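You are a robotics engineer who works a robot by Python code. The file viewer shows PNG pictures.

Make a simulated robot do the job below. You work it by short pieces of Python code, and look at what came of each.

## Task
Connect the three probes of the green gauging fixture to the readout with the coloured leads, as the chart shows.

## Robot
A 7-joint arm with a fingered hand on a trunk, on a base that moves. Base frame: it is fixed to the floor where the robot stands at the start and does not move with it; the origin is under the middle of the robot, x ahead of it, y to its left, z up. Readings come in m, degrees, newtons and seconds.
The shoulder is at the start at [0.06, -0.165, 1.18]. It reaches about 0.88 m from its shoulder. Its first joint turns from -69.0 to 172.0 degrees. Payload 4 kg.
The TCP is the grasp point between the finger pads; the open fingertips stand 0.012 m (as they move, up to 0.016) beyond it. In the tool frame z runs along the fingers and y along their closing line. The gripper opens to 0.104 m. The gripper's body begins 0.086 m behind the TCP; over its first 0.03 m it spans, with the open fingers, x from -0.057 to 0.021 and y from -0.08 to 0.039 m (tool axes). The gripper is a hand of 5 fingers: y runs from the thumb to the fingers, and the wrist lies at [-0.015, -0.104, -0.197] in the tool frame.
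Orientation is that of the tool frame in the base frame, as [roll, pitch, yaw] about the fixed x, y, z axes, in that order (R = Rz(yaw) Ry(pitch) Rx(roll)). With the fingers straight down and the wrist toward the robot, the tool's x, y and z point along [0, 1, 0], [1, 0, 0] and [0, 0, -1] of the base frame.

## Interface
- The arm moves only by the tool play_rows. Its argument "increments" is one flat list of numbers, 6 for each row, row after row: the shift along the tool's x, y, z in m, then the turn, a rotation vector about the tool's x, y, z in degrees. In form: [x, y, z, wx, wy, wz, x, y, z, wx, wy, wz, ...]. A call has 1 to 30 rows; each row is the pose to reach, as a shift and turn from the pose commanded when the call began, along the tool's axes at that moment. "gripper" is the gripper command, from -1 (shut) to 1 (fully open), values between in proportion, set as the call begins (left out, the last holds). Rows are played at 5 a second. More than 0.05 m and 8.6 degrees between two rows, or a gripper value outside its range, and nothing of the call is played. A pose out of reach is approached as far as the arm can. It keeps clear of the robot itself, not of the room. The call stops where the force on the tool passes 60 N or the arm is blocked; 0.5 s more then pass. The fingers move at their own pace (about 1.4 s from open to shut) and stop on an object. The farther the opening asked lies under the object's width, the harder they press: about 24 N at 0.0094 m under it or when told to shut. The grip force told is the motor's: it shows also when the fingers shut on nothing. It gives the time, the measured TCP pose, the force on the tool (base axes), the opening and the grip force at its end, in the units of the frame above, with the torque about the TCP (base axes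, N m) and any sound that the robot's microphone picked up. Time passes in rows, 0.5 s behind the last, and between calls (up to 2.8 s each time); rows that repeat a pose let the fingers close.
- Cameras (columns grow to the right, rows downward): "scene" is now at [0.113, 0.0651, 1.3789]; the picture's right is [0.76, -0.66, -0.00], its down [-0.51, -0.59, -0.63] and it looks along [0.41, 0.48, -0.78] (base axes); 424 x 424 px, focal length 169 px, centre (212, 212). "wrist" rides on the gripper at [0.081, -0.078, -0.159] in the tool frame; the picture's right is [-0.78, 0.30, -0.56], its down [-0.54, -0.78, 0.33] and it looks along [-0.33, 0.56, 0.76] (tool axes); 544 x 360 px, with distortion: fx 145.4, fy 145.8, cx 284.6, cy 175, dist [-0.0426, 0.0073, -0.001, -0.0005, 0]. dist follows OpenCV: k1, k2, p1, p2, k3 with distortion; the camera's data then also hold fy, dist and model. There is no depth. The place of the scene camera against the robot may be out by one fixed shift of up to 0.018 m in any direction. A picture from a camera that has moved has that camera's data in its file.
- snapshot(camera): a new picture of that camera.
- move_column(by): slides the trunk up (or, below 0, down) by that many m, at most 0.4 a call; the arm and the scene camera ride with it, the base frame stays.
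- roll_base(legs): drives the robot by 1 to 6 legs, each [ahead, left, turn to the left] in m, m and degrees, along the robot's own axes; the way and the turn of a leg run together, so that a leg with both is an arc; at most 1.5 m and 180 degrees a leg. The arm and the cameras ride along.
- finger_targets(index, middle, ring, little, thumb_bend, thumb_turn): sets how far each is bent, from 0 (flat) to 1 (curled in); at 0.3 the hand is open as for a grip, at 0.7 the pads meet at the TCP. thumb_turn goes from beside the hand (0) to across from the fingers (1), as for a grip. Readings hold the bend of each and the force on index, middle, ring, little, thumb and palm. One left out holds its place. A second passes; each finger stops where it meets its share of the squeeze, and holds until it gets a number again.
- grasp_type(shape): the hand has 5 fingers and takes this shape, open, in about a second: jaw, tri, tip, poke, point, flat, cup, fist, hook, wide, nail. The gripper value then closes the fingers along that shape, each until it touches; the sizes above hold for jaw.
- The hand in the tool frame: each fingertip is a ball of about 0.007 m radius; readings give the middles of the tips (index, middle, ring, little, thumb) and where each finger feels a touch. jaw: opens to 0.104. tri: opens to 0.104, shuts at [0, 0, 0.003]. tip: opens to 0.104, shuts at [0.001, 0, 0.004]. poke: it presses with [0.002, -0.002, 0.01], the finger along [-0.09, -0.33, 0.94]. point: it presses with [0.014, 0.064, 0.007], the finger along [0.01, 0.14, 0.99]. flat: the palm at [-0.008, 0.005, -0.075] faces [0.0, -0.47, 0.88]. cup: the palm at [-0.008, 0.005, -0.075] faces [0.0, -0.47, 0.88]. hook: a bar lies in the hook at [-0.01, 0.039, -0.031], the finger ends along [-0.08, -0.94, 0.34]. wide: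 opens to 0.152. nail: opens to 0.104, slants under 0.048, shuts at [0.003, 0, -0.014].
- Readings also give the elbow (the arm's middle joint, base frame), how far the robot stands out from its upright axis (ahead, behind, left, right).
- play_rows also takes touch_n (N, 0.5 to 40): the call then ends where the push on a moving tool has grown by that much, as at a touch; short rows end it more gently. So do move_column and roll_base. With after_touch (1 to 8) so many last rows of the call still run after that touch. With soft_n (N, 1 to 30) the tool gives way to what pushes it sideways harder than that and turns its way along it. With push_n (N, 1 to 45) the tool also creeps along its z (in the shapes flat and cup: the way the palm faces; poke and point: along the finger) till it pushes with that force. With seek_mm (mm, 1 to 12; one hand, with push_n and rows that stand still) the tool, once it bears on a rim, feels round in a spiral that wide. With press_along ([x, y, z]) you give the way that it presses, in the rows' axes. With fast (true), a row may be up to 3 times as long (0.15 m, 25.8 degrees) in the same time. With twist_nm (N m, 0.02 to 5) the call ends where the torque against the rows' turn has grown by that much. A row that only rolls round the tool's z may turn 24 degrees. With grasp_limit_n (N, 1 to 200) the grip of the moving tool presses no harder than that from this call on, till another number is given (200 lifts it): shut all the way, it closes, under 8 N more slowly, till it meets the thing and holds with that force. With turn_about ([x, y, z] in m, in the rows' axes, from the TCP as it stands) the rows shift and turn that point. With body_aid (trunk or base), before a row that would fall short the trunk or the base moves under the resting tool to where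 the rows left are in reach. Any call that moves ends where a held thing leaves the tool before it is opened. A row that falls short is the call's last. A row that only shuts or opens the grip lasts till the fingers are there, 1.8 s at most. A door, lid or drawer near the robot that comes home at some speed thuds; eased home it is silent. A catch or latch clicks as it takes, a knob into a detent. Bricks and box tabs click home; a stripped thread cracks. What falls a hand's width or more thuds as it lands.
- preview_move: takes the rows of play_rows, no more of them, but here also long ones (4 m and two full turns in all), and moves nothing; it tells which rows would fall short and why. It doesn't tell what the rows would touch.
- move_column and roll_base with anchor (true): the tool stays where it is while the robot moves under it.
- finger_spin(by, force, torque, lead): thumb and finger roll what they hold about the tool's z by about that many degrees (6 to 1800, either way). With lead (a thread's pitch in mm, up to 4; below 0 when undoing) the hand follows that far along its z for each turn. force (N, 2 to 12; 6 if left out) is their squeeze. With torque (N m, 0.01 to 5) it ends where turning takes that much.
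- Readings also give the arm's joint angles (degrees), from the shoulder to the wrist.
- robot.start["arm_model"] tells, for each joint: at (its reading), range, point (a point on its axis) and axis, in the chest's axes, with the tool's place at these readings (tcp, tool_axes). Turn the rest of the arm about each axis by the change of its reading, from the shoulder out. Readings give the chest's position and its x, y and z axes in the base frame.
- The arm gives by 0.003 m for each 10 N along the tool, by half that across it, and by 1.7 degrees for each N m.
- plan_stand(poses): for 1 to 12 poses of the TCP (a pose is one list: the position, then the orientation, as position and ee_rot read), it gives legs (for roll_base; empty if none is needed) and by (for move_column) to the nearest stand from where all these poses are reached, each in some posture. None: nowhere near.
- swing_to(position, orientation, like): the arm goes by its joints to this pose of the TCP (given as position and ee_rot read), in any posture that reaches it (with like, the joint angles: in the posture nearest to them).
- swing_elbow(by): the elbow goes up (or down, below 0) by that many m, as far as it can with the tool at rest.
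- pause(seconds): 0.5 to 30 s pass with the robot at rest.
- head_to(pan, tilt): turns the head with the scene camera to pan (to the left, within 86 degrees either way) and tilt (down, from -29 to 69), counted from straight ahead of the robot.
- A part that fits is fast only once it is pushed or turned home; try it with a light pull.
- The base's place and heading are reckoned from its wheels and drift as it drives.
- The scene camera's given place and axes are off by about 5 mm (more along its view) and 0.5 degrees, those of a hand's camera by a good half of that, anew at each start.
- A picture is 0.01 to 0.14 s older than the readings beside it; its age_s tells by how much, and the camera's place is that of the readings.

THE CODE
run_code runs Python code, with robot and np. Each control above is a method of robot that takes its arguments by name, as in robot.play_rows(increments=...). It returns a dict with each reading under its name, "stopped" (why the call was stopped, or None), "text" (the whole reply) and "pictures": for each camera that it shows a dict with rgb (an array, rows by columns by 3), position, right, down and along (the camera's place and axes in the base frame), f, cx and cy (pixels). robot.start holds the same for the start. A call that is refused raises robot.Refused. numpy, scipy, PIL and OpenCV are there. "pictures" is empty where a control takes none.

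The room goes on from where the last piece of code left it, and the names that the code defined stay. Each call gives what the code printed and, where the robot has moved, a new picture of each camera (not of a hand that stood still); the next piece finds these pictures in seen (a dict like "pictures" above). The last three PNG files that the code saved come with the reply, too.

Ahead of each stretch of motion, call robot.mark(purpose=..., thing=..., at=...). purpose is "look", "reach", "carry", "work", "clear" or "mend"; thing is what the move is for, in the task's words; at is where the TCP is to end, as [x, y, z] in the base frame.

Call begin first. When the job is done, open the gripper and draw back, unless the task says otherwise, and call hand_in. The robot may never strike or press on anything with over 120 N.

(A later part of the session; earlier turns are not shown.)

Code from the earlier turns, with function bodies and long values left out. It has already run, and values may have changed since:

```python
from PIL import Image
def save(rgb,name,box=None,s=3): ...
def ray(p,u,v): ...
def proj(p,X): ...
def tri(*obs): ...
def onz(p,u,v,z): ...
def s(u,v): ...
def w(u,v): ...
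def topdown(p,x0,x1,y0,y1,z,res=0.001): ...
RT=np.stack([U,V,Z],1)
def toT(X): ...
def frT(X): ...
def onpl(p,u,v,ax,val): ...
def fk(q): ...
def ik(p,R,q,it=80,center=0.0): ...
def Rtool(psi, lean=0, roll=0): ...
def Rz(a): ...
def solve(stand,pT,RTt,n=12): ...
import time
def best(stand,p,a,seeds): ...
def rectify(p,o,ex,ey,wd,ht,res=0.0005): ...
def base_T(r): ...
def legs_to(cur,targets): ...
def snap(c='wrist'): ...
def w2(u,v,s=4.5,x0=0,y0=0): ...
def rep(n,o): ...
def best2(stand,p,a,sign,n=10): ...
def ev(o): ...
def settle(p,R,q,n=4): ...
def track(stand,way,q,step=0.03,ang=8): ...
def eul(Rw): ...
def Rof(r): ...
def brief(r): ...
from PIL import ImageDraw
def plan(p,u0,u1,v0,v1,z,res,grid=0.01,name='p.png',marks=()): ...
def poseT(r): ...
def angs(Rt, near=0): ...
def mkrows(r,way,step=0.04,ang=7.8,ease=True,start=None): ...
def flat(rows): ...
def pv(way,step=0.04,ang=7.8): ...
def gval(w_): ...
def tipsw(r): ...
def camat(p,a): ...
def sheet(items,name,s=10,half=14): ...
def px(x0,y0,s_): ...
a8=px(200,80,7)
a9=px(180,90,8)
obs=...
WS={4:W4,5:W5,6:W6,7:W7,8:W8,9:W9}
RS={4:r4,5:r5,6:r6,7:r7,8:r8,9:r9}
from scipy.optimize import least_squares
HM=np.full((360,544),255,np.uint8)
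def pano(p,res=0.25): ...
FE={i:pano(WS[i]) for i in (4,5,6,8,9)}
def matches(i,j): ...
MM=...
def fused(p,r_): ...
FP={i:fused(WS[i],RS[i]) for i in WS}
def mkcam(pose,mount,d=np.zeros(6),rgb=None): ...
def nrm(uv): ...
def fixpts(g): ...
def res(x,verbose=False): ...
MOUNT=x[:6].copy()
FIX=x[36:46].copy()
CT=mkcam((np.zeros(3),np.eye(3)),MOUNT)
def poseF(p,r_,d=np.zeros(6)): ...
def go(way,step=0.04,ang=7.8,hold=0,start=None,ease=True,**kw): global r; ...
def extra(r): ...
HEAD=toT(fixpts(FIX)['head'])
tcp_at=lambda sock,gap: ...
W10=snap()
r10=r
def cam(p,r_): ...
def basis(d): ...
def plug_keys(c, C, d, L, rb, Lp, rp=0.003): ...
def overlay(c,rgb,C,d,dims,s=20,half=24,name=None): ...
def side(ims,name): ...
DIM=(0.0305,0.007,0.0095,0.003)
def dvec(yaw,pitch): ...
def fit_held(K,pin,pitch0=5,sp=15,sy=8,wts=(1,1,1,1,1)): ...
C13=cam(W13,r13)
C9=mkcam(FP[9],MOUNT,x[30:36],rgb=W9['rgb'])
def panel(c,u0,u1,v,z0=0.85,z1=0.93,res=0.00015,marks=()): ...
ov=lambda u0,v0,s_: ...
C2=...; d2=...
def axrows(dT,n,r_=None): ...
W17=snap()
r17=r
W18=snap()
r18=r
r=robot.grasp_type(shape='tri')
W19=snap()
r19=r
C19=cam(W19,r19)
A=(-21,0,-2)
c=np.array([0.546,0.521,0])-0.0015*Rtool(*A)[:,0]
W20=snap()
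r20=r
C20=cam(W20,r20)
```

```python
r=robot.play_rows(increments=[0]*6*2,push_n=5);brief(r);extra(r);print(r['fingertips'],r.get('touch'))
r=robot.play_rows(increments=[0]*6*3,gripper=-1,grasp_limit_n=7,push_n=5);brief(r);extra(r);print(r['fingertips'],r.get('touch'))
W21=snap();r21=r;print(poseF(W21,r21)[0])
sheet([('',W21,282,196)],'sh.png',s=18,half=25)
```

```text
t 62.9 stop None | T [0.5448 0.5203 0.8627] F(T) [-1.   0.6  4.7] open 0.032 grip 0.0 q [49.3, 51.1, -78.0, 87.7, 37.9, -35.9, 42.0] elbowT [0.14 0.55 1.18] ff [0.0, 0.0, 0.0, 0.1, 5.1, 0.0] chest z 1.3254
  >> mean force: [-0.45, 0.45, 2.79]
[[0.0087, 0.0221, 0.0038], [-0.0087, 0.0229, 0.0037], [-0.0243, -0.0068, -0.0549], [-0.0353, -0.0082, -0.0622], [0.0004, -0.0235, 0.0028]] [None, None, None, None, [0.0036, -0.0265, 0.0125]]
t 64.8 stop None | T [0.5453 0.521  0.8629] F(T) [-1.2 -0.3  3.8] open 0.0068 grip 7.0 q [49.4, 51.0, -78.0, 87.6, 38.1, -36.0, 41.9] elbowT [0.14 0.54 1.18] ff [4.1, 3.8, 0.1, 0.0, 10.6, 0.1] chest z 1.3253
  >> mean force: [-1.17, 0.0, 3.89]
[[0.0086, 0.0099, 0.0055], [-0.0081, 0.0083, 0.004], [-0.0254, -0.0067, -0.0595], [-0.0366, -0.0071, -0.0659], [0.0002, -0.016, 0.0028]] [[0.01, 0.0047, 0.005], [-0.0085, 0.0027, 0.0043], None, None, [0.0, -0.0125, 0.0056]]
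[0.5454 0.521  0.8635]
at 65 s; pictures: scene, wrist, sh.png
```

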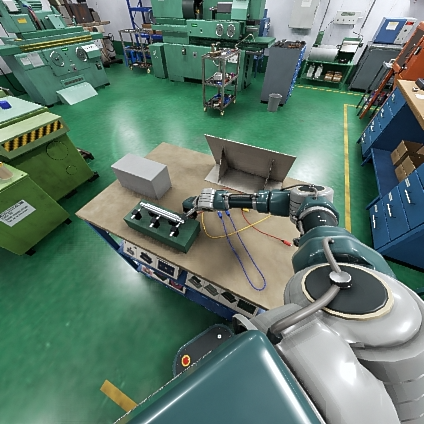

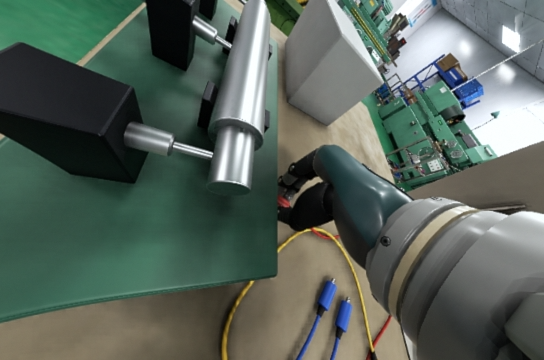

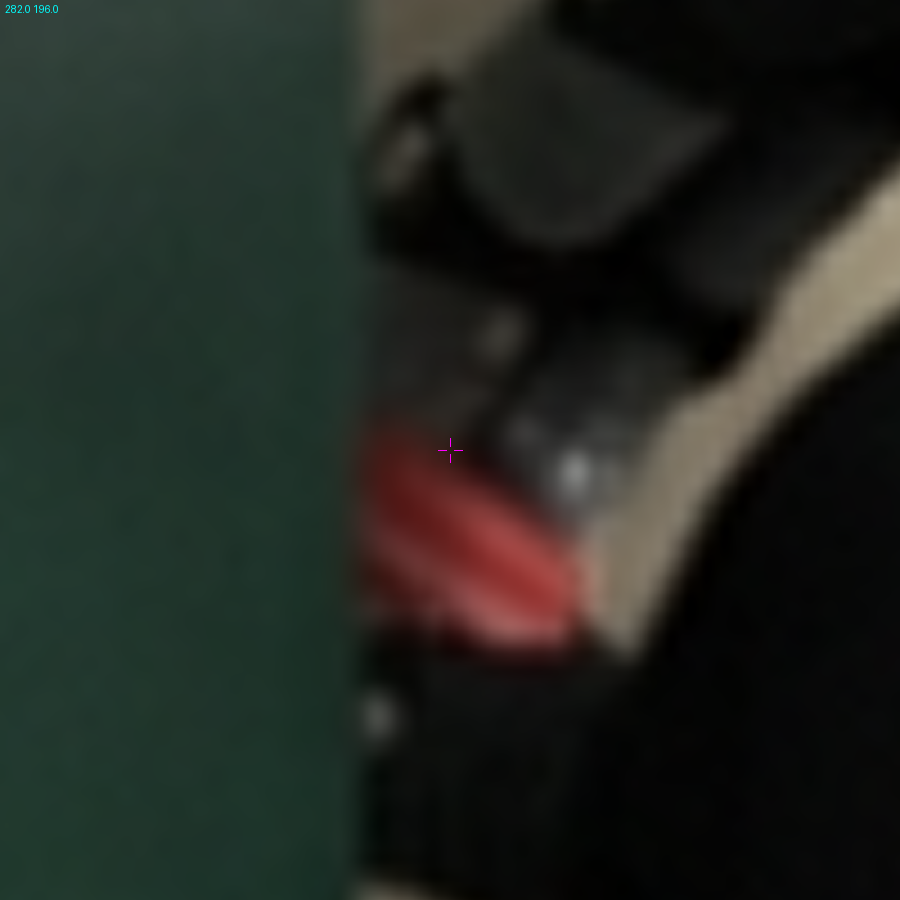

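```python
robot.mark(purpose="carry",thing="red lead, first plug, to the fixture's HEAD socket",at=frT([0.532,0.538,0.895]).round(3).tolist())
go([((0.544,0.519,0.876),(-19,1,-1)),((0.533,0.512,0.887),(0,20,0))],step=0.012,ang=6,hold=1,start=poseF(W21,r21),grasp_limit_n=10)
print(r['fingertips'],r.get('touch'))
W22=snap();r22=r;C22=cam(W22,r22)
side([overlay(CT,W22['rgb'],np.array([0.002,-0.002,0.005]),dvec(0,0),DIM,s=15)],'sh.png')
sheet([('head',W22,*proj(C22,frT(HEAD)))],'sh2.png',s=14,half=30)
```

```text
t 66.9 stop None | T [0.532  0.5107 0.8842] F(T) [-1.  -0.2  0.4] open 0.0064 grip 9.9 q [52.5, 49.8, -73.3, 66.6, 112.8, -43.9, -34.9] elbowT [0.15 0.55 1.19] ff [5.8, 4.5, 0.0, 0.0, 10.2, 0.0] chest z 1.3249
  rows 8 ang [ 0.  19.9  0.2] err mm [-1.  -1.3 -2.8]
[[0.009, 0.0083, 0.0051], [-0.0088, 0.0079, 0.0036], [-0.0254, -0.0054, -0.0652], [-0.037, -0.0054, -0.0702], [0.0002, -0.016, 0.0028]] [[0.0101, 0.0054, 0.0051], [-0.0087, 0.0026, 0.0036], None, None, [-0.0012, -0.0115, 0.005]]
at 67 s; pictures: scene, wrist, sh.png, sh2.png
```

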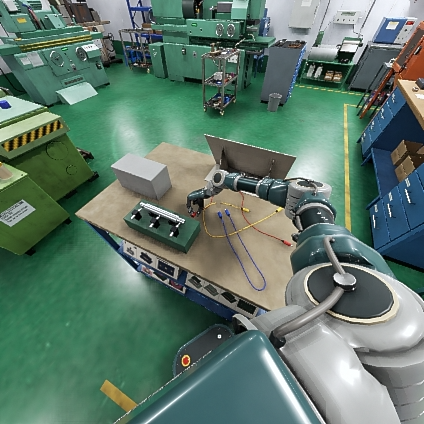

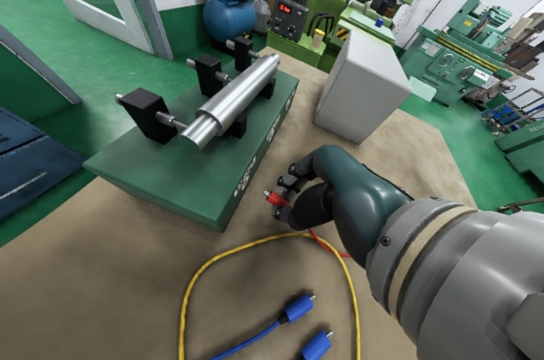

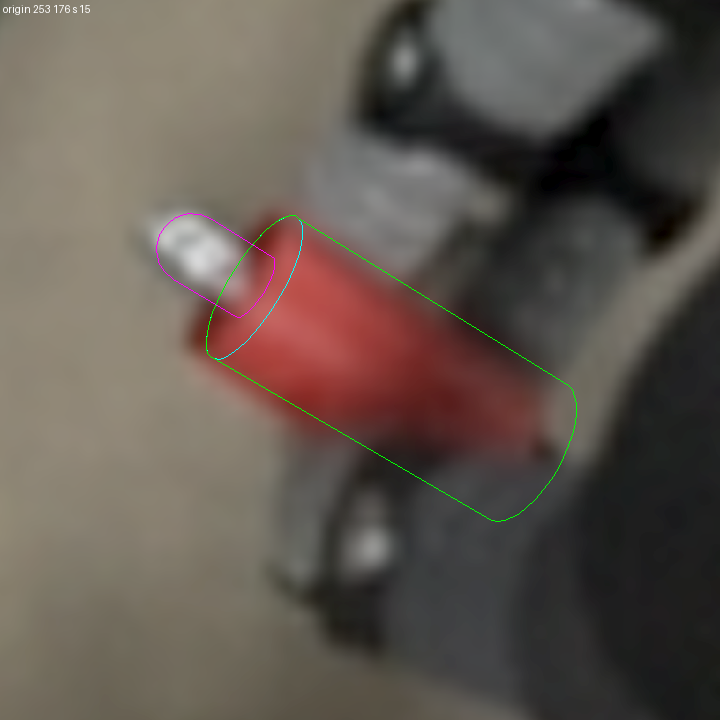

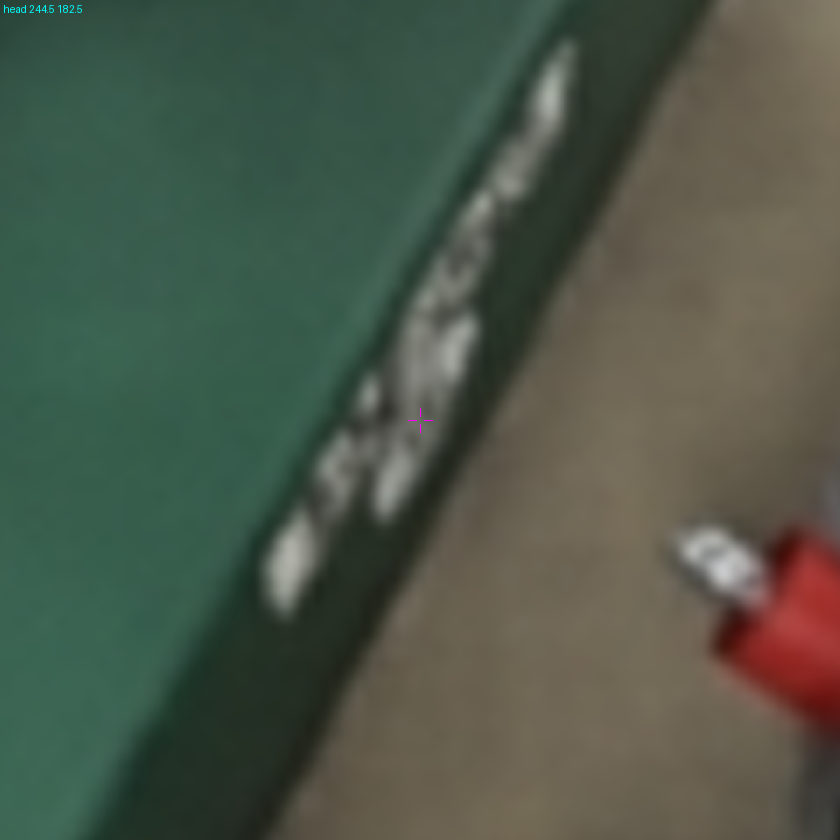

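```python
o=ov(253,176,15)
C3,d3,tip=fit_held([o(*k) for k in [(133,224),(283,207),(187,345),(548,392),(480,515)]],(0.0,-0.0036,0.005),pitch0=0,sp=3,wts=(1,1,1,0.7,0.0))
yw,pt=np.degrees(np.arctan2(d3[1],d3[0])),np.degrees(np.arcsin(d3[2]))
A=(yw,pt,0);Ra=Rtool(*A);print(A,Ra@d3)
HEAD=HEAD+[0.0004,0,0]
robot.mark(purpose="work",thing="red plug into the fixture's HEAD socket",at=frT(tcp_at(HEAD,-0.0095)).round(3).tolist())
go([(tcp_at(HEAD,0.006),A)],step=0.01,ang=6,start=poseF(W22,r22),hold=1)
W23=snap();r23=r;pf=poseF(W23,r23);print('tip-sock',(pf[0]+pf[1]@tip-HEAD)*1000);print(r['fingertips'],r.get('touch'))
side([overlay(CT,W22['rgb'],C3,d3,DIM,s=15),overlay(CT,np.clip(W23['rgb']*1.4,0,255).astype(np.uint8),C3,d3,DIM,s=15)],'sh.png')
```

```text
C [ 0.0042 -0.0031  0.0047] yaw,pitch [ 1.2 -1.3] sd [1.6 2.4] tip [ 0.0293 -0.0025  0.0041] res [ 0.3  0.4 -0.8  0.   0.1 -0.5  0.3  0.5 -0.  -0.   0.4 -0.3 -0.4  0.1]
(np.float64(1.186808380249229), np.float64(-1.3276358619927455), 0) [-0.  1.  0.]
t 68.8 stop None | T [0.5349 0.5297 0.8939] F(T) [-0.6  0.4  0.3] open 0.0063 grip 10.0 q [60.4, 55.1, -87.9, 88.5, 69.9, -30.6, 1.7] elbowT [0.14 0.53 1.22] ff [5.7, 4.5, 0.1, 0.1, 9.9, 0.0] chest z 1.3242
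  rows 6 ang [ 1.5 -1.5 -0.2] err mm [-0.1 -0.1 -0.5]
tip-sock [ 0.3642 -5.7435 -0.5265]
[[0.009, 0.0083, 0.0051], [-0.0088, 0.0079, 0.0036], [-0.0254, -0.0054, -0.0652], [-0.037, -0.0054, -0.0702], [0.0002, -0.016, 0.0028]] [[0.0101, 0.0046, 0.0055], [-0.0095, 0.0024, 0.0042], None, None, [-0.0006, -0.011, 0.0055]]
at 69 s; pictures: scene, wrist, sh.png
```

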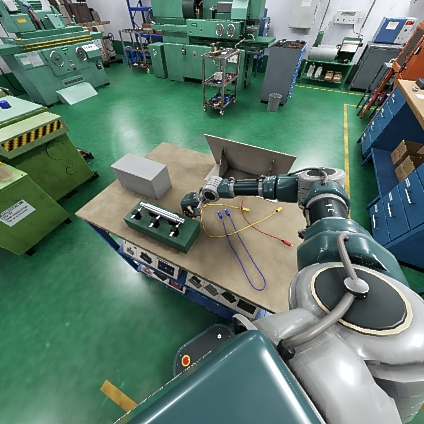

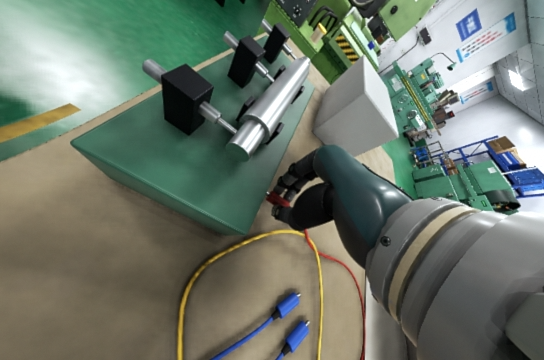

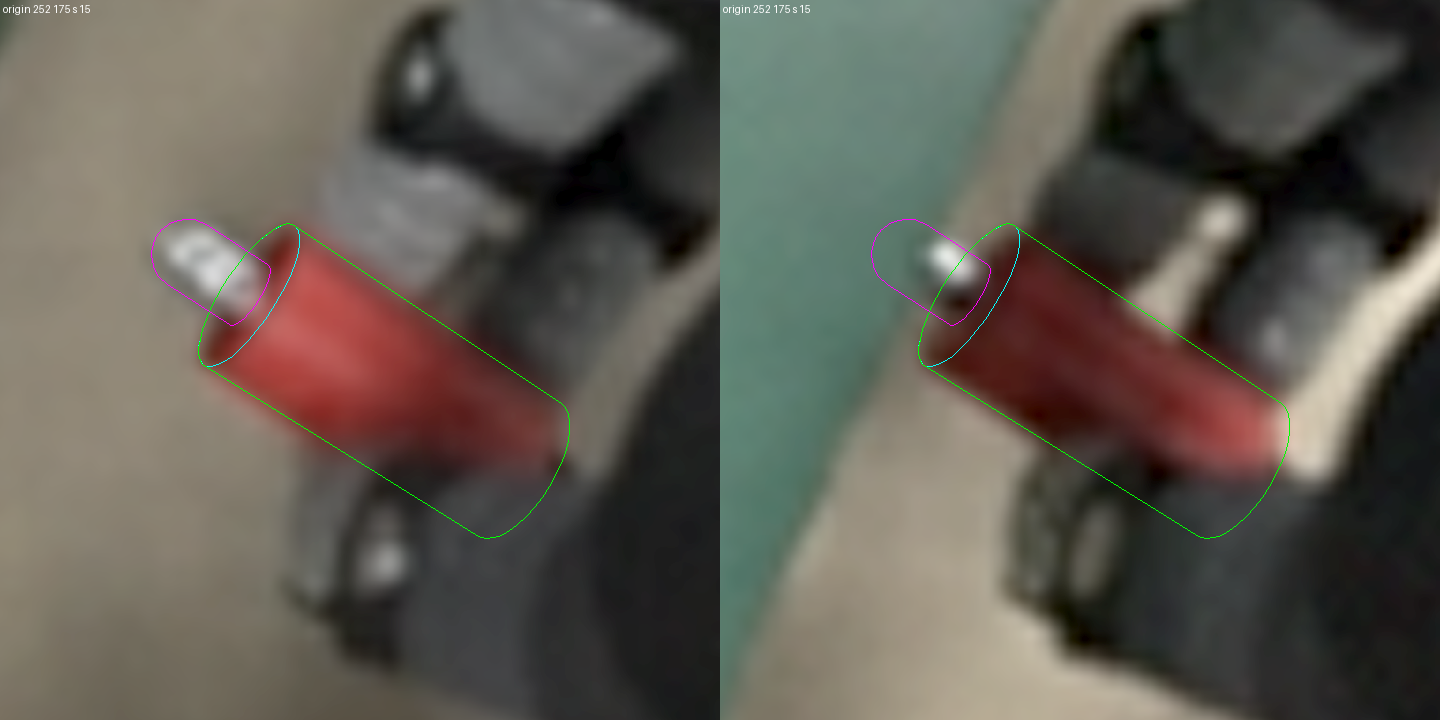

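```python
r=robot.play_rows(increments=axrows([-0.0003,0.018,0.0003],8),touch_n=4,grasp_limit_n=14);brief(r);extra(r);print(r['fingertips'],r.get('touch'))
W24=snap();r24=r;pf=poseF(W24,r24);print('tip-sock',(pf[0]+pf[1]@tip-HEAD)*1000)
side([overlay(CT,np.clip(W_['rgb']*1.4,0,255).astype(np.uint8),C3,d3,DIM,s=15) for W_ in (W23,W24)],'sh.png')
```

```text
t 70.6 stop stopped in row 6: the force on the tool changed by as much as was asked; the commanded pose now lies on the row's line, as far along as the tool got | T [0.5338 0.537  0.8937] F(T) [-0.2 -2.2 -0.2] open 0.0058 grip 13.9 q [60.0, 55.1, -87.6, 89.9, 67.4, -31.1, 4.3] elbowT [0.13 0.53 1.22] ff [7.2, 7.1, 0.0, 0.0, 13.8, 0.0] chest z 1.3242
  >> stopped in row 6: the force on the tool changed by as much as was asked; the commanded pose now lies on the row's line, as far along as the tool got
[[0.0076, 0.009, 0.0041], [-0.0077, 0.0079, 0.0037], [-0.025, -0.0039, -0.065], [-0.037, -0.0054, -0.0702], [-0.0017, -0.0161, 0.0034]] [[0.0076, 0.0043, 0.0043], [-0.0084, 0.0045, 0.0038], None, None, [-0.0008, -0.011, 0.0045]]
tip-sock [-0.0434  1.7971 -0.8319]
at 71 s; pictures: scene, wrist, sh.png
```

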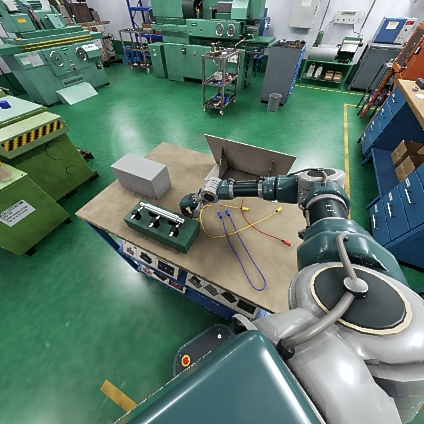

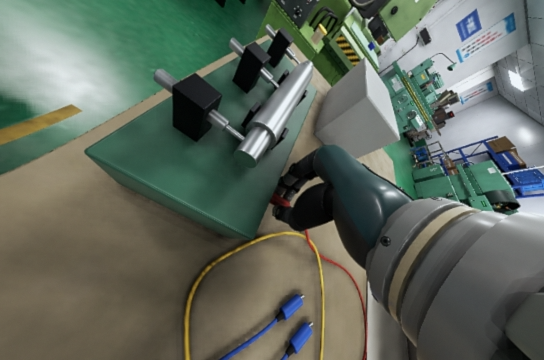

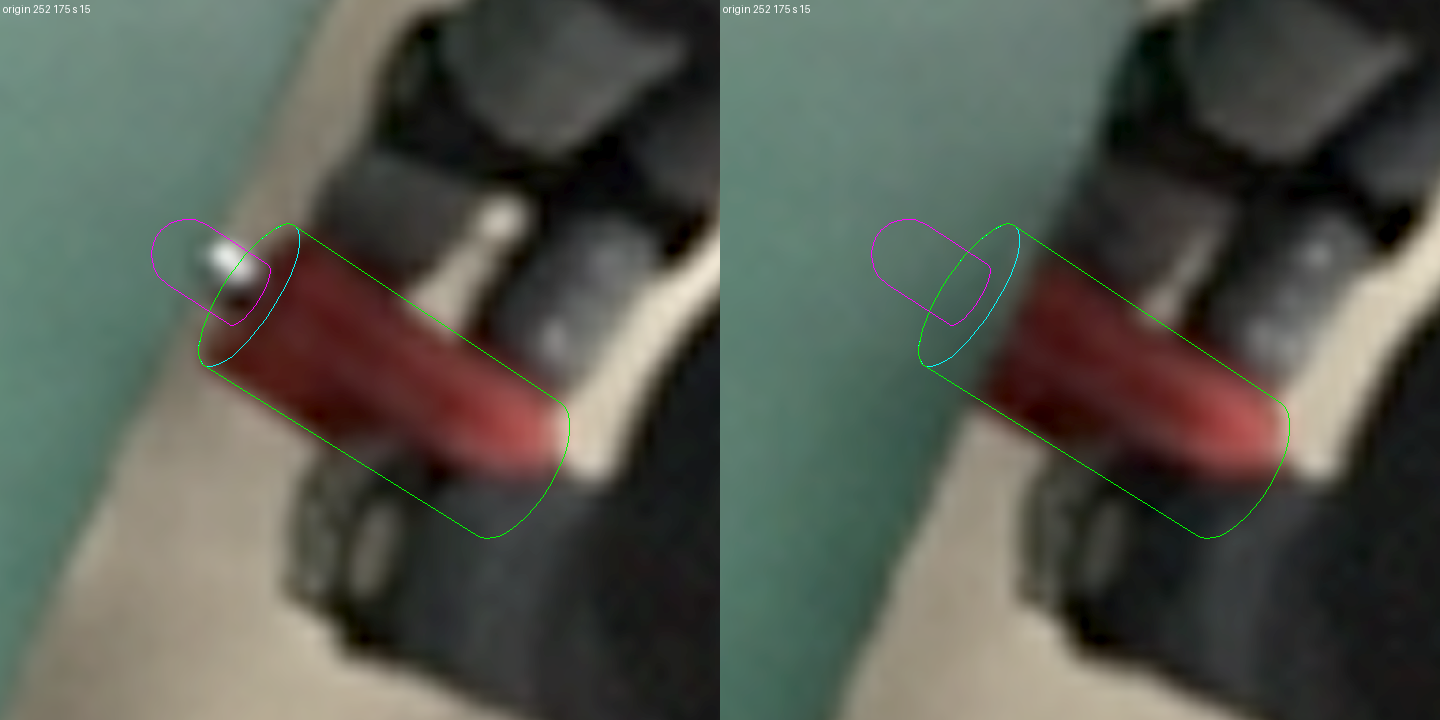

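```python
pa=poseT(r)[1].T@np.array([0,1,0.])
r=robot.play_rows(increments=[0]*6*3,push_n=14,seek_mm=4,press_along=pa.tolist(),grasp_limit_n=18);brief(r);extra(r);print(r['fingertips'],r.get('touch'))
W25=snap();r25=r;pf=poseF(W25,r25);print('tip-sock',(pf[0]+pf[1]@tip-HEAD)*1000)
side([overlay(CT,np.clip(W_['rgb']*1.4,0,255).astype(np.uint8),C3,d3,DIM,s=15) for W_ in (W24,W25)],'sh.png')
```

```text
t 87.6 stop None | T [0.5375 0.5387 0.8959] F(T) [ 0.6 -4.2  1.2] open 0.005 grip 18.0 q [57.6, 55.1, -84.8, 92.6, 57.8, -33.0, 12.1] elbowT [0.13 0.53 1.21] ff [7.7, 8.4, 0.0, 0.1, 14.7, 0.1] chest z 1.3249
  >> mean force: [2.57, -5.11, 0.49]
  >> the tool went since the first touch: [-0.0004, 0.004, 0.0018]
[[0.0097, 0.007, 0.0026], [-0.0083, 0.0071, 0.0033], [-0.025, -0.0039, -0.065], [-0.037, -0.0054, -0.0702], [0.0007, -0.0144, 0.0025]] [[0.0099, 0.0039, 0.0057], [-0.0089, 0.0028, 0.004], None, None, [0.0005, -0.0096, 0.0053]]
tip-sock [2.8723 3.8303 0.5125]
at 88 s; pictures: scene, wrist, sh.png
```

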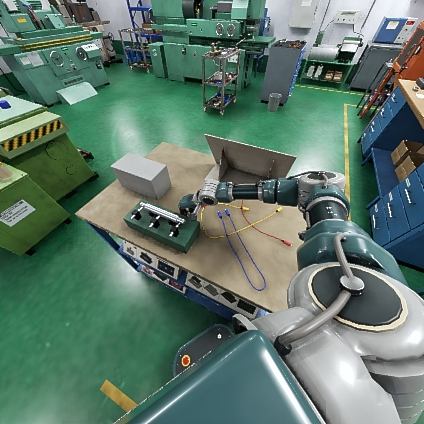

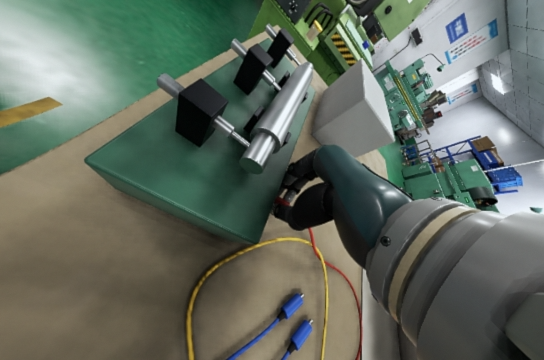

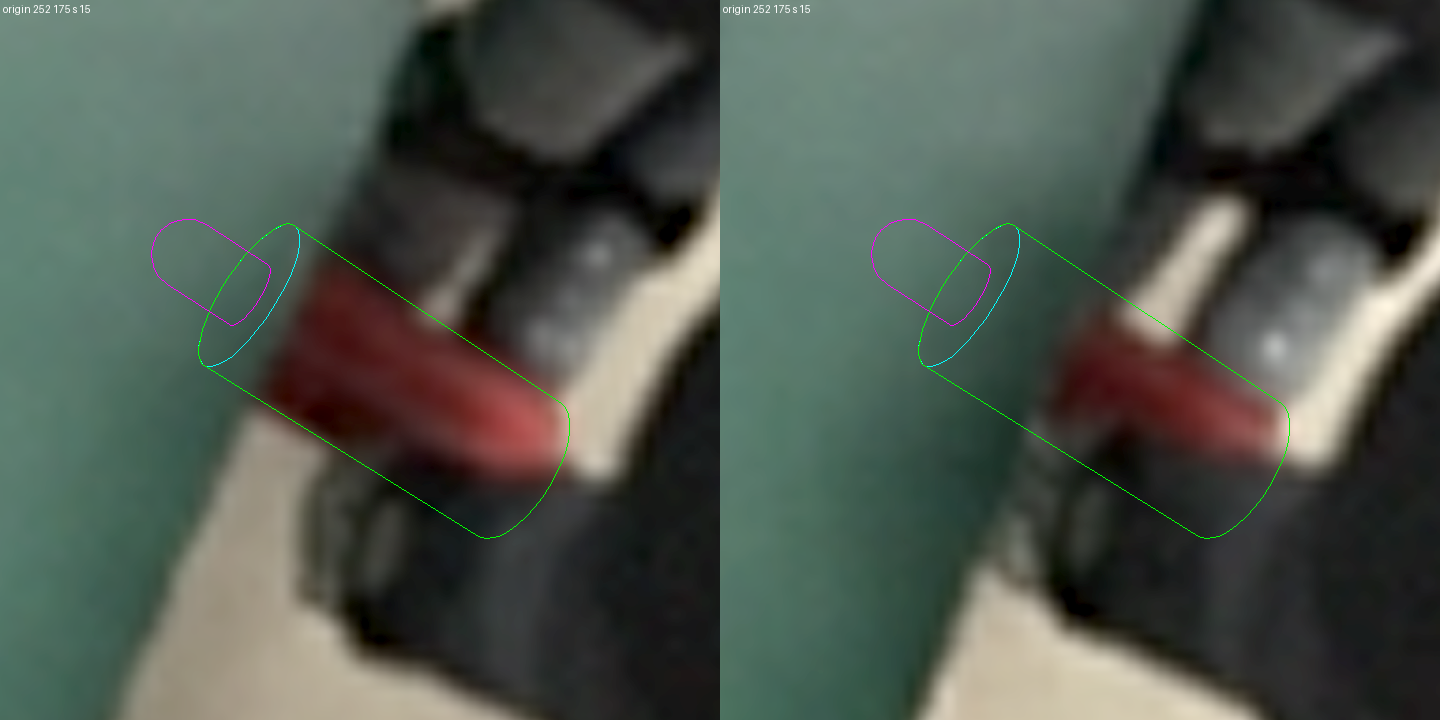

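```python
print(angs(poseT(r25)[1]),angs(poseT(r24)[1]),r25['ft_torque'])
FPt=fixpts(FIX)
sheet([(k+n,W_,*proj(cam(W_,r_),FPt[k])) for k in('ftl','ftb','ftr') for n,W_,r_ in (('10',W10,r10),('23',W23,r23),('24',W24,r24),('25',W25,r25),('22',W22,r22))],'sh2.png')
ims=[]
for yw,pt in((-3,8),(-7,0),(0,15)):
    d=dvec(yw,pt);ims.append(overlay(CT,np.clip(W25['rgb']*1.6,0,255).astype(np.uint8),np.array([-0.009,-0.0035,0.004])+d*0.013,d,DIM,s=10))
side(ims,'sh.png')
```

```text
[-0.1177 -3.7001 -0.499 ] [ 1.4552 -1.5    -0.1999] [-0.02, -0.08, -0.03]
at 88 s; pictures: sh2.png, sh.png
```

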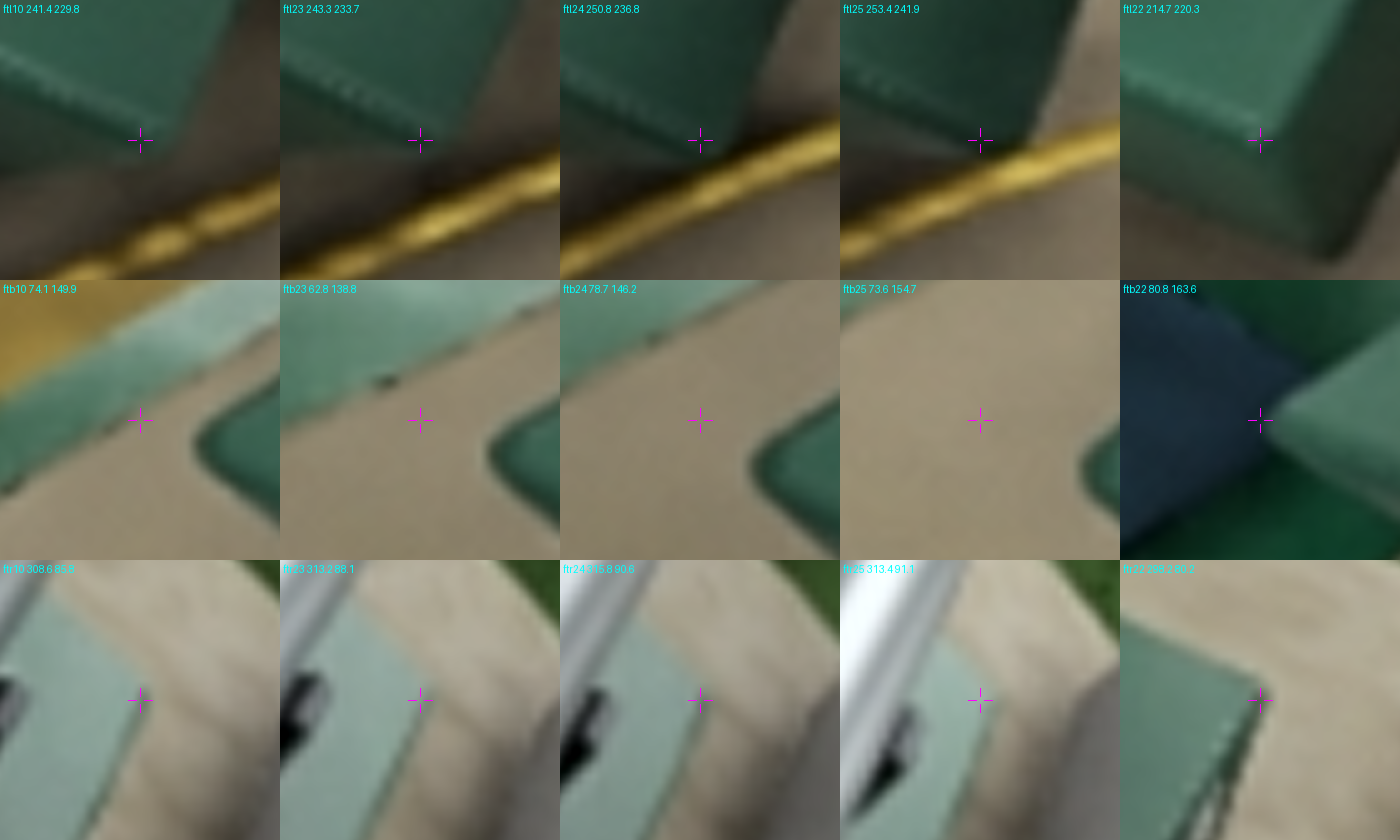

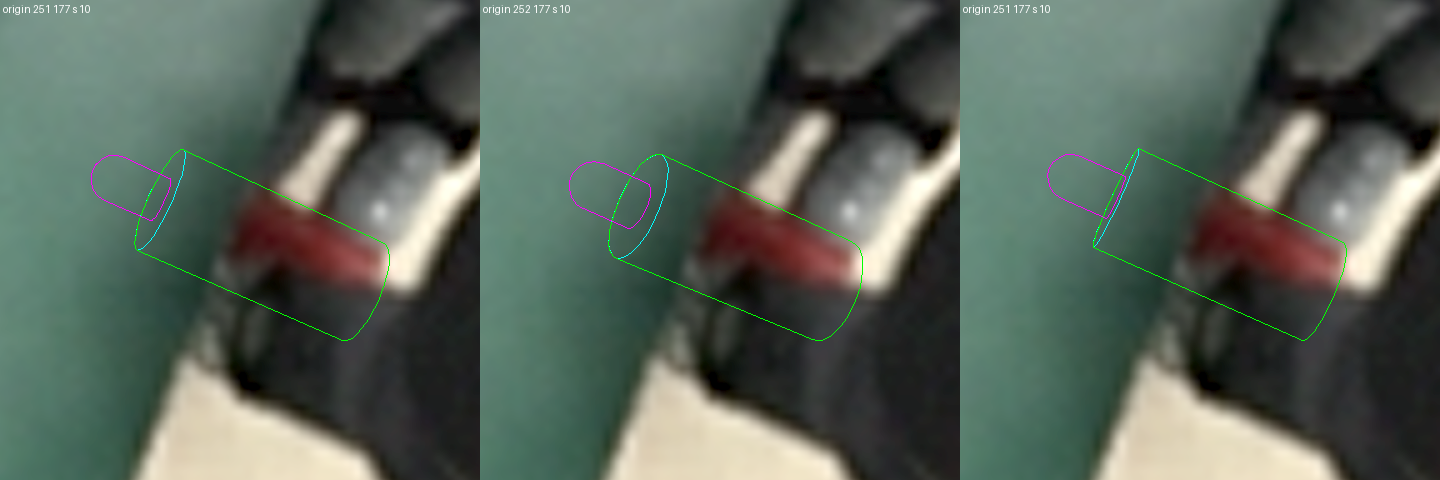

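```python
for i in range(10,26): WS[i]=globals()['W%d'%i];RS[i]=globals()['r%d'%i];FP[i]=fused(WS[i],RS[i])
from scipy.ndimage import map_coordinates,gaussian_filter1d
def box_edges(g,rb,cpos):
    # g: u0,v0,yaw,L,D,H,z0 ; returns silhouette edges as (name,P0,P1,outward normal) in world
    u0,v0,yaw,L,D,H,z0=g;R=RT@Rz(yaw);o=frT([u0,v0,z0]);c=R.T@(cpos-o);sz=np.array([L,D,H]);out={}
    for ax in range(3):
        a,b=[k for k in range(3) if k!=ax]
        for sa_ in(0,1):
            for sb_ in(0,1):
                fa=(c[a]>sz[a]) if sa_ else (c[a]<0);fb=(c[b]>sz[b]) if sb_ else (c[b]<0)
                p=np.zeros(3);p[a]=sz[a]-rb if sa_ else rb;p[b]=sz[b]-rb if sb_ else rb
                e=np.eye(3)[ax];v=p-c;n=np.cross(e,v);n/=np.linalg.norm(n)
                if n@(p-sz/2-e*((p-sz/2)@e))<0: n=-n
                out[(ax,sa_,sb_)]=(o+R@(p+rb*n),R@e*sz[ax],R@n,fa!=fb)
    return out
def find_edges(c,g,rb,rng_=6,isobj=None,step=0.006):
    img=c['rgb'].astype(float);pts=[]
    for k,(p,e,n,sil) in box_edges(g,rb,c['position']).items():
        if not sil: continue
        Ln=np.linalg.norm(e)
        for t in np.arange(0.008,Ln-0.007,step)/Ln:
            X=p+t*e
            if (X-c['position'])@c['along']<0.35*np.linalg.norm(X-c['position']): continue
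            uv=proj(c,X);tv=proj(c,X+e*0.001/Ln)-uv;tv/=np.linalg.norm(tv);nv=np.array([-tv[1],tv[0]]);nv*=np.sign(nv@(proj(c,X+n*0.001)-uv))
            if not(8<uv[0]<535 and 8<uv[1]<351) or HM[int(uv[1]),int(uv[0])]==0: continue
            ss=np.arange(-rng_-3,rng_+3.01,0.25)
            prof=np.mean([np.stack([map_coordinates(img[...,ch],[uv[1]+ss*nv[1]+o_*tv[1],uv[0]+ss*nv[0]+o_*tv[0]],order=1) for ch in range(3)],1) for o_ in(-1.5,-.5,.5,1.5)],0)
            j=isobj(prof)
            if j is not None: pts.append((k,uv+np.interp(j,np.arange(len(ss)),ss)*nv))
    return pts
def green_edge(prof):
    ch=(prof[:,0]-prof[:,1])/(prof[:,0]+prof[:,1]+5)
    if not(ch[:6].mean()<-0.08 and 0.01<ch[-6:].mean()<0.14): return None
    j0=np.argmax(ch>(ch[:6].mean()+ch[-6:].mean())/2)
    gr=gaussian_filter1d(prof[:,0],2,order=1);lo,hi=max(j0-6,1),min(j0+7,len(gr)-1);j=lo+np.argmax(np.abs(gr[lo:hi]))
    if abs(gr[j])<1.2 or j in(lo,hi-1): return None
    a,b,c=np.abs(gr[j-1:j+2]);return j+0.5*(a-c)/(a-2*b+c)
vids=[5,6,8,9,10,11,12,13,14,16,18,19,20,22,23,24,25]
g0=np.r_[FIX[:6],0.85]
ED={i:find_edges(mkcam(FP[i],MOUNT,rgb=WS[i]['rgb']),g0,0.002,isobj=green_edge) for i in vids}
print({i:len(v) for i,v in ED.items()})
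ims=[]
for i in (9,19,24):
    im=Image.fromarray(WS[i]['rgb']).crop((0,40,340,260)).resize((680,440),Image.LANCZOS);d=ImageDraw.Draw(im)
    for k,uv in ED[i]: X,Y=(uv+.5-[0,40])*2;d.ellipse([X-1,Y-1,X+1,Y+1],fill='red')
    ims.append(im)
side(ims,'sh.png')
for i in (10,11,13,19,20,22,24): FE[i]=pano(WS[i])
for i,j in [(9,22),(22,13),(13,10),(10,11),(11,20),(13,19),(19,24),(22,24),(8,22),(8,13),(9,11),(9,19),(8,10),(8,20),(20,24)]:
    m=matches(i,j);print(i,j,len(m),end='; ');MM+=m
```

```text
{5: 7, 6: 19, 8: 71, 9: 48, 10: 49, 11: 59, 12: 27, 13: 71, 14: 43, 16: 54, 18: 35, 19: 65, 20: 26, 22: 62, 23: 42, 24: 33, 25: 23}
9 22 100; 22 13 128; 13 10 93; 10 11 131; 11 20 91; 13 19 103; 19 24 135; 22 24 45; 8 22 35; 8 13 24; 9 11 13; 9 19 18; 8 10 14; 8 20 0; 20 24 62;
at 88 s; pictures: none, as the robot has not moved
```

```python
GR={}
for i,j,a,b in MM: GR.setdefault((i,j),[]).append((a,b))
GR={k:(nrm([x_[0] for x_ in v]),nrm([x_[1] for x_ in v])) for k,v in GR.items()}
ids=[4]+vids;NV=len(ids)
ob2={'head':{8:a8(438,434),9:a9(423,780),13:(244.1+6/18,175.4-3/18),22:(244.5+5/14,182.5-5/14)},'mid':{8:a8(645,322),9:a9(642,412)},'tail':{8:a8(793,243)},'tc':obs['tc'],'rb':obs['rb']}
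def edge_res(c,g,rb,pts):
    if not pts: return np.zeros(0)
    E=box_edges(g,rb,c['position']);M=np.stack([c[k] for k in('right','down','along')],1);out=[]
    for k,(rays,sc) in pts.items():
        p,e,n,_=E[k];out.append((rays@M.T)@n*sc)
    return np.concatenate(out)
def prep_edges(pts):
    D={}
    for k,uv in pts: D.setdefault(k,[]).append(uv)
    out={}
    for k,v in D.items():
        ry=nrm(v);out[k]=(ry,145/ry[:,2]*min(1,np.sqrt(4/len(v))))
    return out
EP={i:prep_edges(ED[i]) for i in vids}
def res2(x,verbose=False,st=0.0007):
    mount=x[:6];g=x[6:13];rb=x[13];su,sd,sz,so=x[14:18];C={i:mkcam(FP[i],mount,x[24+6*k:30+6*k]) for k,i in enumerate(ids)}
    f=lambda a,b,z:frT(Rz(g[2])@[a,b,0]+[g[0],g[1],g[6]+z])
    Pn=dict(head=f(g[3]/2+so-sd,su,sz),mid=f(g[3]/2+so,su,sz),tail=f(g[3]/2+so+sd,su,sz),tc=frT([x[18],x[19],g[6]]),rb=frT([x[20],x[21],g[6]+x[22]]))
    out=[mount[:3]/0.003,mount[3:]/np.radians(0.3),(x[24:].reshape(-1,6)/np.r_[[st]*3,[np.radians(0.1)]*3]).ravel(),[(g[6]-0.85)/0.0008,(su+0.001)/0.0015,x[22]/0.004,so/0.002,(rb-0.002)/0.002,x[23]/0.3]]
    for k,o in ob2.items():
        for i,uv in o.items():
            e_=proj(C[i],Pn[k])-uv;out.append(e_/0.4)
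            if verbose: print(k,i,e_.round(2),end='; ')
    for i in vids:
        e_=edge_res(C[i],g,rb,EP[i])-x[23]*0;out.append(np.arcsinh(e_/0.3))
        if verbose: print('\nview',i,'edge rms',np.sqrt(np.mean(e_**2)).round(2),(x[24+6*ids.index(i):30+6*ids.index(i)]*[1e3,1e3,1e3,57,57,57]).round(2),end='')
    for (i,j),(a,b) in GR.items():
        Ri=np.stack([C[i][k] for k in('right','down','along')],1);Rj=np.stack([C[j][k] for k in('right','down','along')],1)
        t=C[j]['position']-C[i]['position'];t/=np.linalg.norm(t);da,db=a@Ri.T,b@Rj.T
        na,nb=np.cross(t,da),np.cross(t,db);e_=(na*db).sum(1)/np.sqrt((na**2).sum(1)+(nb**2).sum(1))
        out.append(np.arcsinh(e_*145/0.35)*0.7)
    if verbose: print('\n',{k:toT(v).round(4).tolist() for k,v in Pn.items()})
    return np.concatenate([np.ravel(o) for o in out])
x0=np.r_[MOUNT,g0,0.002,-0.001,0.094,0.04,0,0,0.745,0.76,0.5,0,0,np.zeros(6*NV)]
t0=time.time();sc=np.full(len(x0),1e-3);sc[8]=0.1;sc[23]=0.1
sol2=least_squares(res2,x0,x_scale=sc,max_nfev=15);x2=sol2.x;sd=np.sqrt(np.diag(np.linalg.inv(sol2.jac.T@sol2.jac)))
res2(x2,True);print(time.time()-t0,'cost',sol2.cost*2,len(sol2.fun))
print('mount',x2[:3]*1000,np.degrees(x2[3:6]),'sd',sd[:3]*1000,np.degrees(sd[3:6]));print(x2[6:24],'\n',sd[6:24])
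```

```text
head 8 [ 0.36 -0.27]; head 9 [0.19 0.02]; head 13 [ 0.1  -0.05]; head 22 [-0.24  0.32]; mid 8 [-0.17 -0.02]; mid 9 [-0.05  0.09]; tail 8 [-0.01 -0.18]; tc 4 [ 0.15 -0.02]; tc 5 [0.25 0.12]; tc 6 [-0.29 -0.09]; rb 8 [-0.21  0.1 ]; rb 9 [ 0.12 -0.14]; 
view 5 edge rms 0.37 [ 0.19  0.06 -0.28  0.02 -0.02  0.02]
view 6 edge rms 0.94 [ 0.21 -0.28 -0.09 -0.03  0.06 -0.01]
view 8 edge rms 0.84 [ 0.07 -0.64 -0.02  0.    0.03 -0.05]
view 9 edge rms 1.36 [-0.02  0.82  0.49  0.   -0.04 -0.02]
view 10 edge rms 0.16 [-0.24  0.4  -0.74  0.04  0.04 -0.04]
view 11 edge rms 0.53 [ 0.62  0.14 -0.42 -0.08 -0.04 -0.04]
view 12 edge rms 0.89 [-1.19 -0.25  0.2   0.02 -0.05  0.13]
view 13 edge rms 0.5 [ 0.58 -1.05 -0.14 -0.02  0.03  0.01]
view 14 edge rms 0.1 [ 0.72  0.5  -0.29 -0.01 -0.02 -0.03]
view 16 edge rms 0.29 [ 0.15 -0.37 -0.31 -0.05  0.09 -0.08]
view 18 edge rms 0.71 [-0.9   0.17 -0.28 -0.03 -0.03  0.04]
view 19 edge rms 0.39 [-1.08  0.92  0.7  -0.04 -0.01  0.02]
view 20 edge rms 0.11 [-0.21 -0.74  0.52 -0.06 -0.04 -0.04]
view 22 edge rms 1.48 [ 0.82 -0.42 -0.01  0.03 -0.04 -0.  ]
view 23 edge rms 0.17 [-0.07 -0.15 -0.14  0.   -0.01  0.02]
view 24 edge rms 0.18 [0.91 0.26 0.23 0.01 0.08 0.03]
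view 25 edge rms 0.83 [-0.29  0.53  0.39  0.04 -0.04 -0.01]
 {'head': [0.5311, 0.5609, 0.8949], 'mid': [0.6239, 0.5607, 0.8949], 'tail': [0.7166, 0.5604, 0.8949], 'tc': [0.0038, 0.746, 0.8502], 'rb': [0.7641, 0.4977, 0.8503]}
50.195714473724365 cost 1219.8552673579525 2319
mount [-2.0654 -2.2887 -2.0823] [ 0.2116 -0.1321  0.2725] sd [1.0808 1.0582 1.2057] [0.0709 0.0746 0.1357]
[ 0.4704  0.5615 -0.1352  0.3042  0.1303  0.0773  0.8502  0.0023 -0.0005  0.0927  0.0447  0.0014  0.0038  0.746   0.7641  0.4977  0.0001 -0.    ] 
 [0.0013 0.0013 0.1432 0.0026 0.002  0.0019 0.0007 0.0009 0.0009 0.0009 0.0017 0.0013 0.0015 0.0021 0.0054 0.0013 0.0036 0.3   ]
at 88 s; pictures: none, as the robot has not moved
```

```python
def showfit(i,xx,box,s_=6):
    k=ids.index(i);c=mkcam(FP[i],xx[:6],xx[24+6*k:30+6*k]);a=(255*(WS[i]['rgb']/255.)**0.75).astype(np.uint8)
    im=Image.fromarray(a).crop(box);im=im.resize((im.width*s_,im.height*s_),Image.BICUBIC);d=ImageDraw.Draw(im);f=lambda uv:(uv+.5-box[:2])*s_
    for kk,(p,e,n,sil) in box_edges(xx[6:13],xx[13],c['position']).items():
        X=p+np.linspace(0,1,40)[:,None]*e;X=X[(X-c['position'])@c['along']>0.02]
        if len(X)>1 and (sil or kk in((0,0,1),(2,0,0),(1,0,1))): d.line([tuple(q) for q in f(proj(c,X))],fill='yellow' if sil else 'cyan')
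    for kk,uv in ED[i]: X,Y=f(uv);d.ellipse([X-2,Y-2,X+2,Y+2],fill='red')
    return im
showfit(9,x2,(80,70,300,250)).save('a.png');showfit(22,x2,(75,65,305,245)).save('b.png');showfit(8,x2,(185,70,340,175),9).save('c.png')
for i in (8,9,22,13,6):
    k=ids.index(i);c=mkcam(FP[i],x2[:6],x2[24+6*k:30+6*k])
    print(i,{kk:(len(v[0]),np.median(edge_res(c,x2[6:13],x2[13],{kk:(v[0],145/v[0][:,2])})).round(2)) for kk,v in EP[i].items()})
```

```text
8 {(0, 0, 0): (33, np.float64(-0.0)), (1, 0, 0): (19, np.float64(-0.31)), (1, 1, 1): (8, np.float64(-0.11)), (2, 0, 1): (6, np.float64(0.16)), (2, 1, 0): (5, np.float64(-3.77))}
9 {(0, 0, 0): (29, np.float64(0.09)), (1, 0, 0): (1, np.float64(0.01)), (1, 1, 1): (8, np.float64(0.01)), (2, 0, 1): (3, np.float64(-0.06)), (2, 1, 0): (7, np.float64(-3.67))}
22 {(0, 0, 0): (36, np.float64(-5.62)), (1, 0, 0): (8, np.float64(0.15)), (1, 1, 1): (7, np.float64(-0.01)), (2, 0, 1): (3, np.float64(-0.18)), (2, 1, 0): (8, np.float64(-1.73))}
13 {(0, 0, 0): (35, np.float64(-1.75)), (1, 0, 0): (19, np.float64(0.12)), (1, 1, 1): (6, np.float64(-0.04)), (2, 0, 1): (3, np.float64(0.03)), (2, 1, 0): (8, np.float64(1.22))}
6 {(0, 0, 0): (2, np.float64(0.04)), (1, 0, 0): (14, np.float64(-0.0)), (2, 0, 1): (1, np.float64(0.88)), (2, 1, 0): (2, np.float64(-0.04))}
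at 88 s; pictures: a.png, b.png, c.png
```

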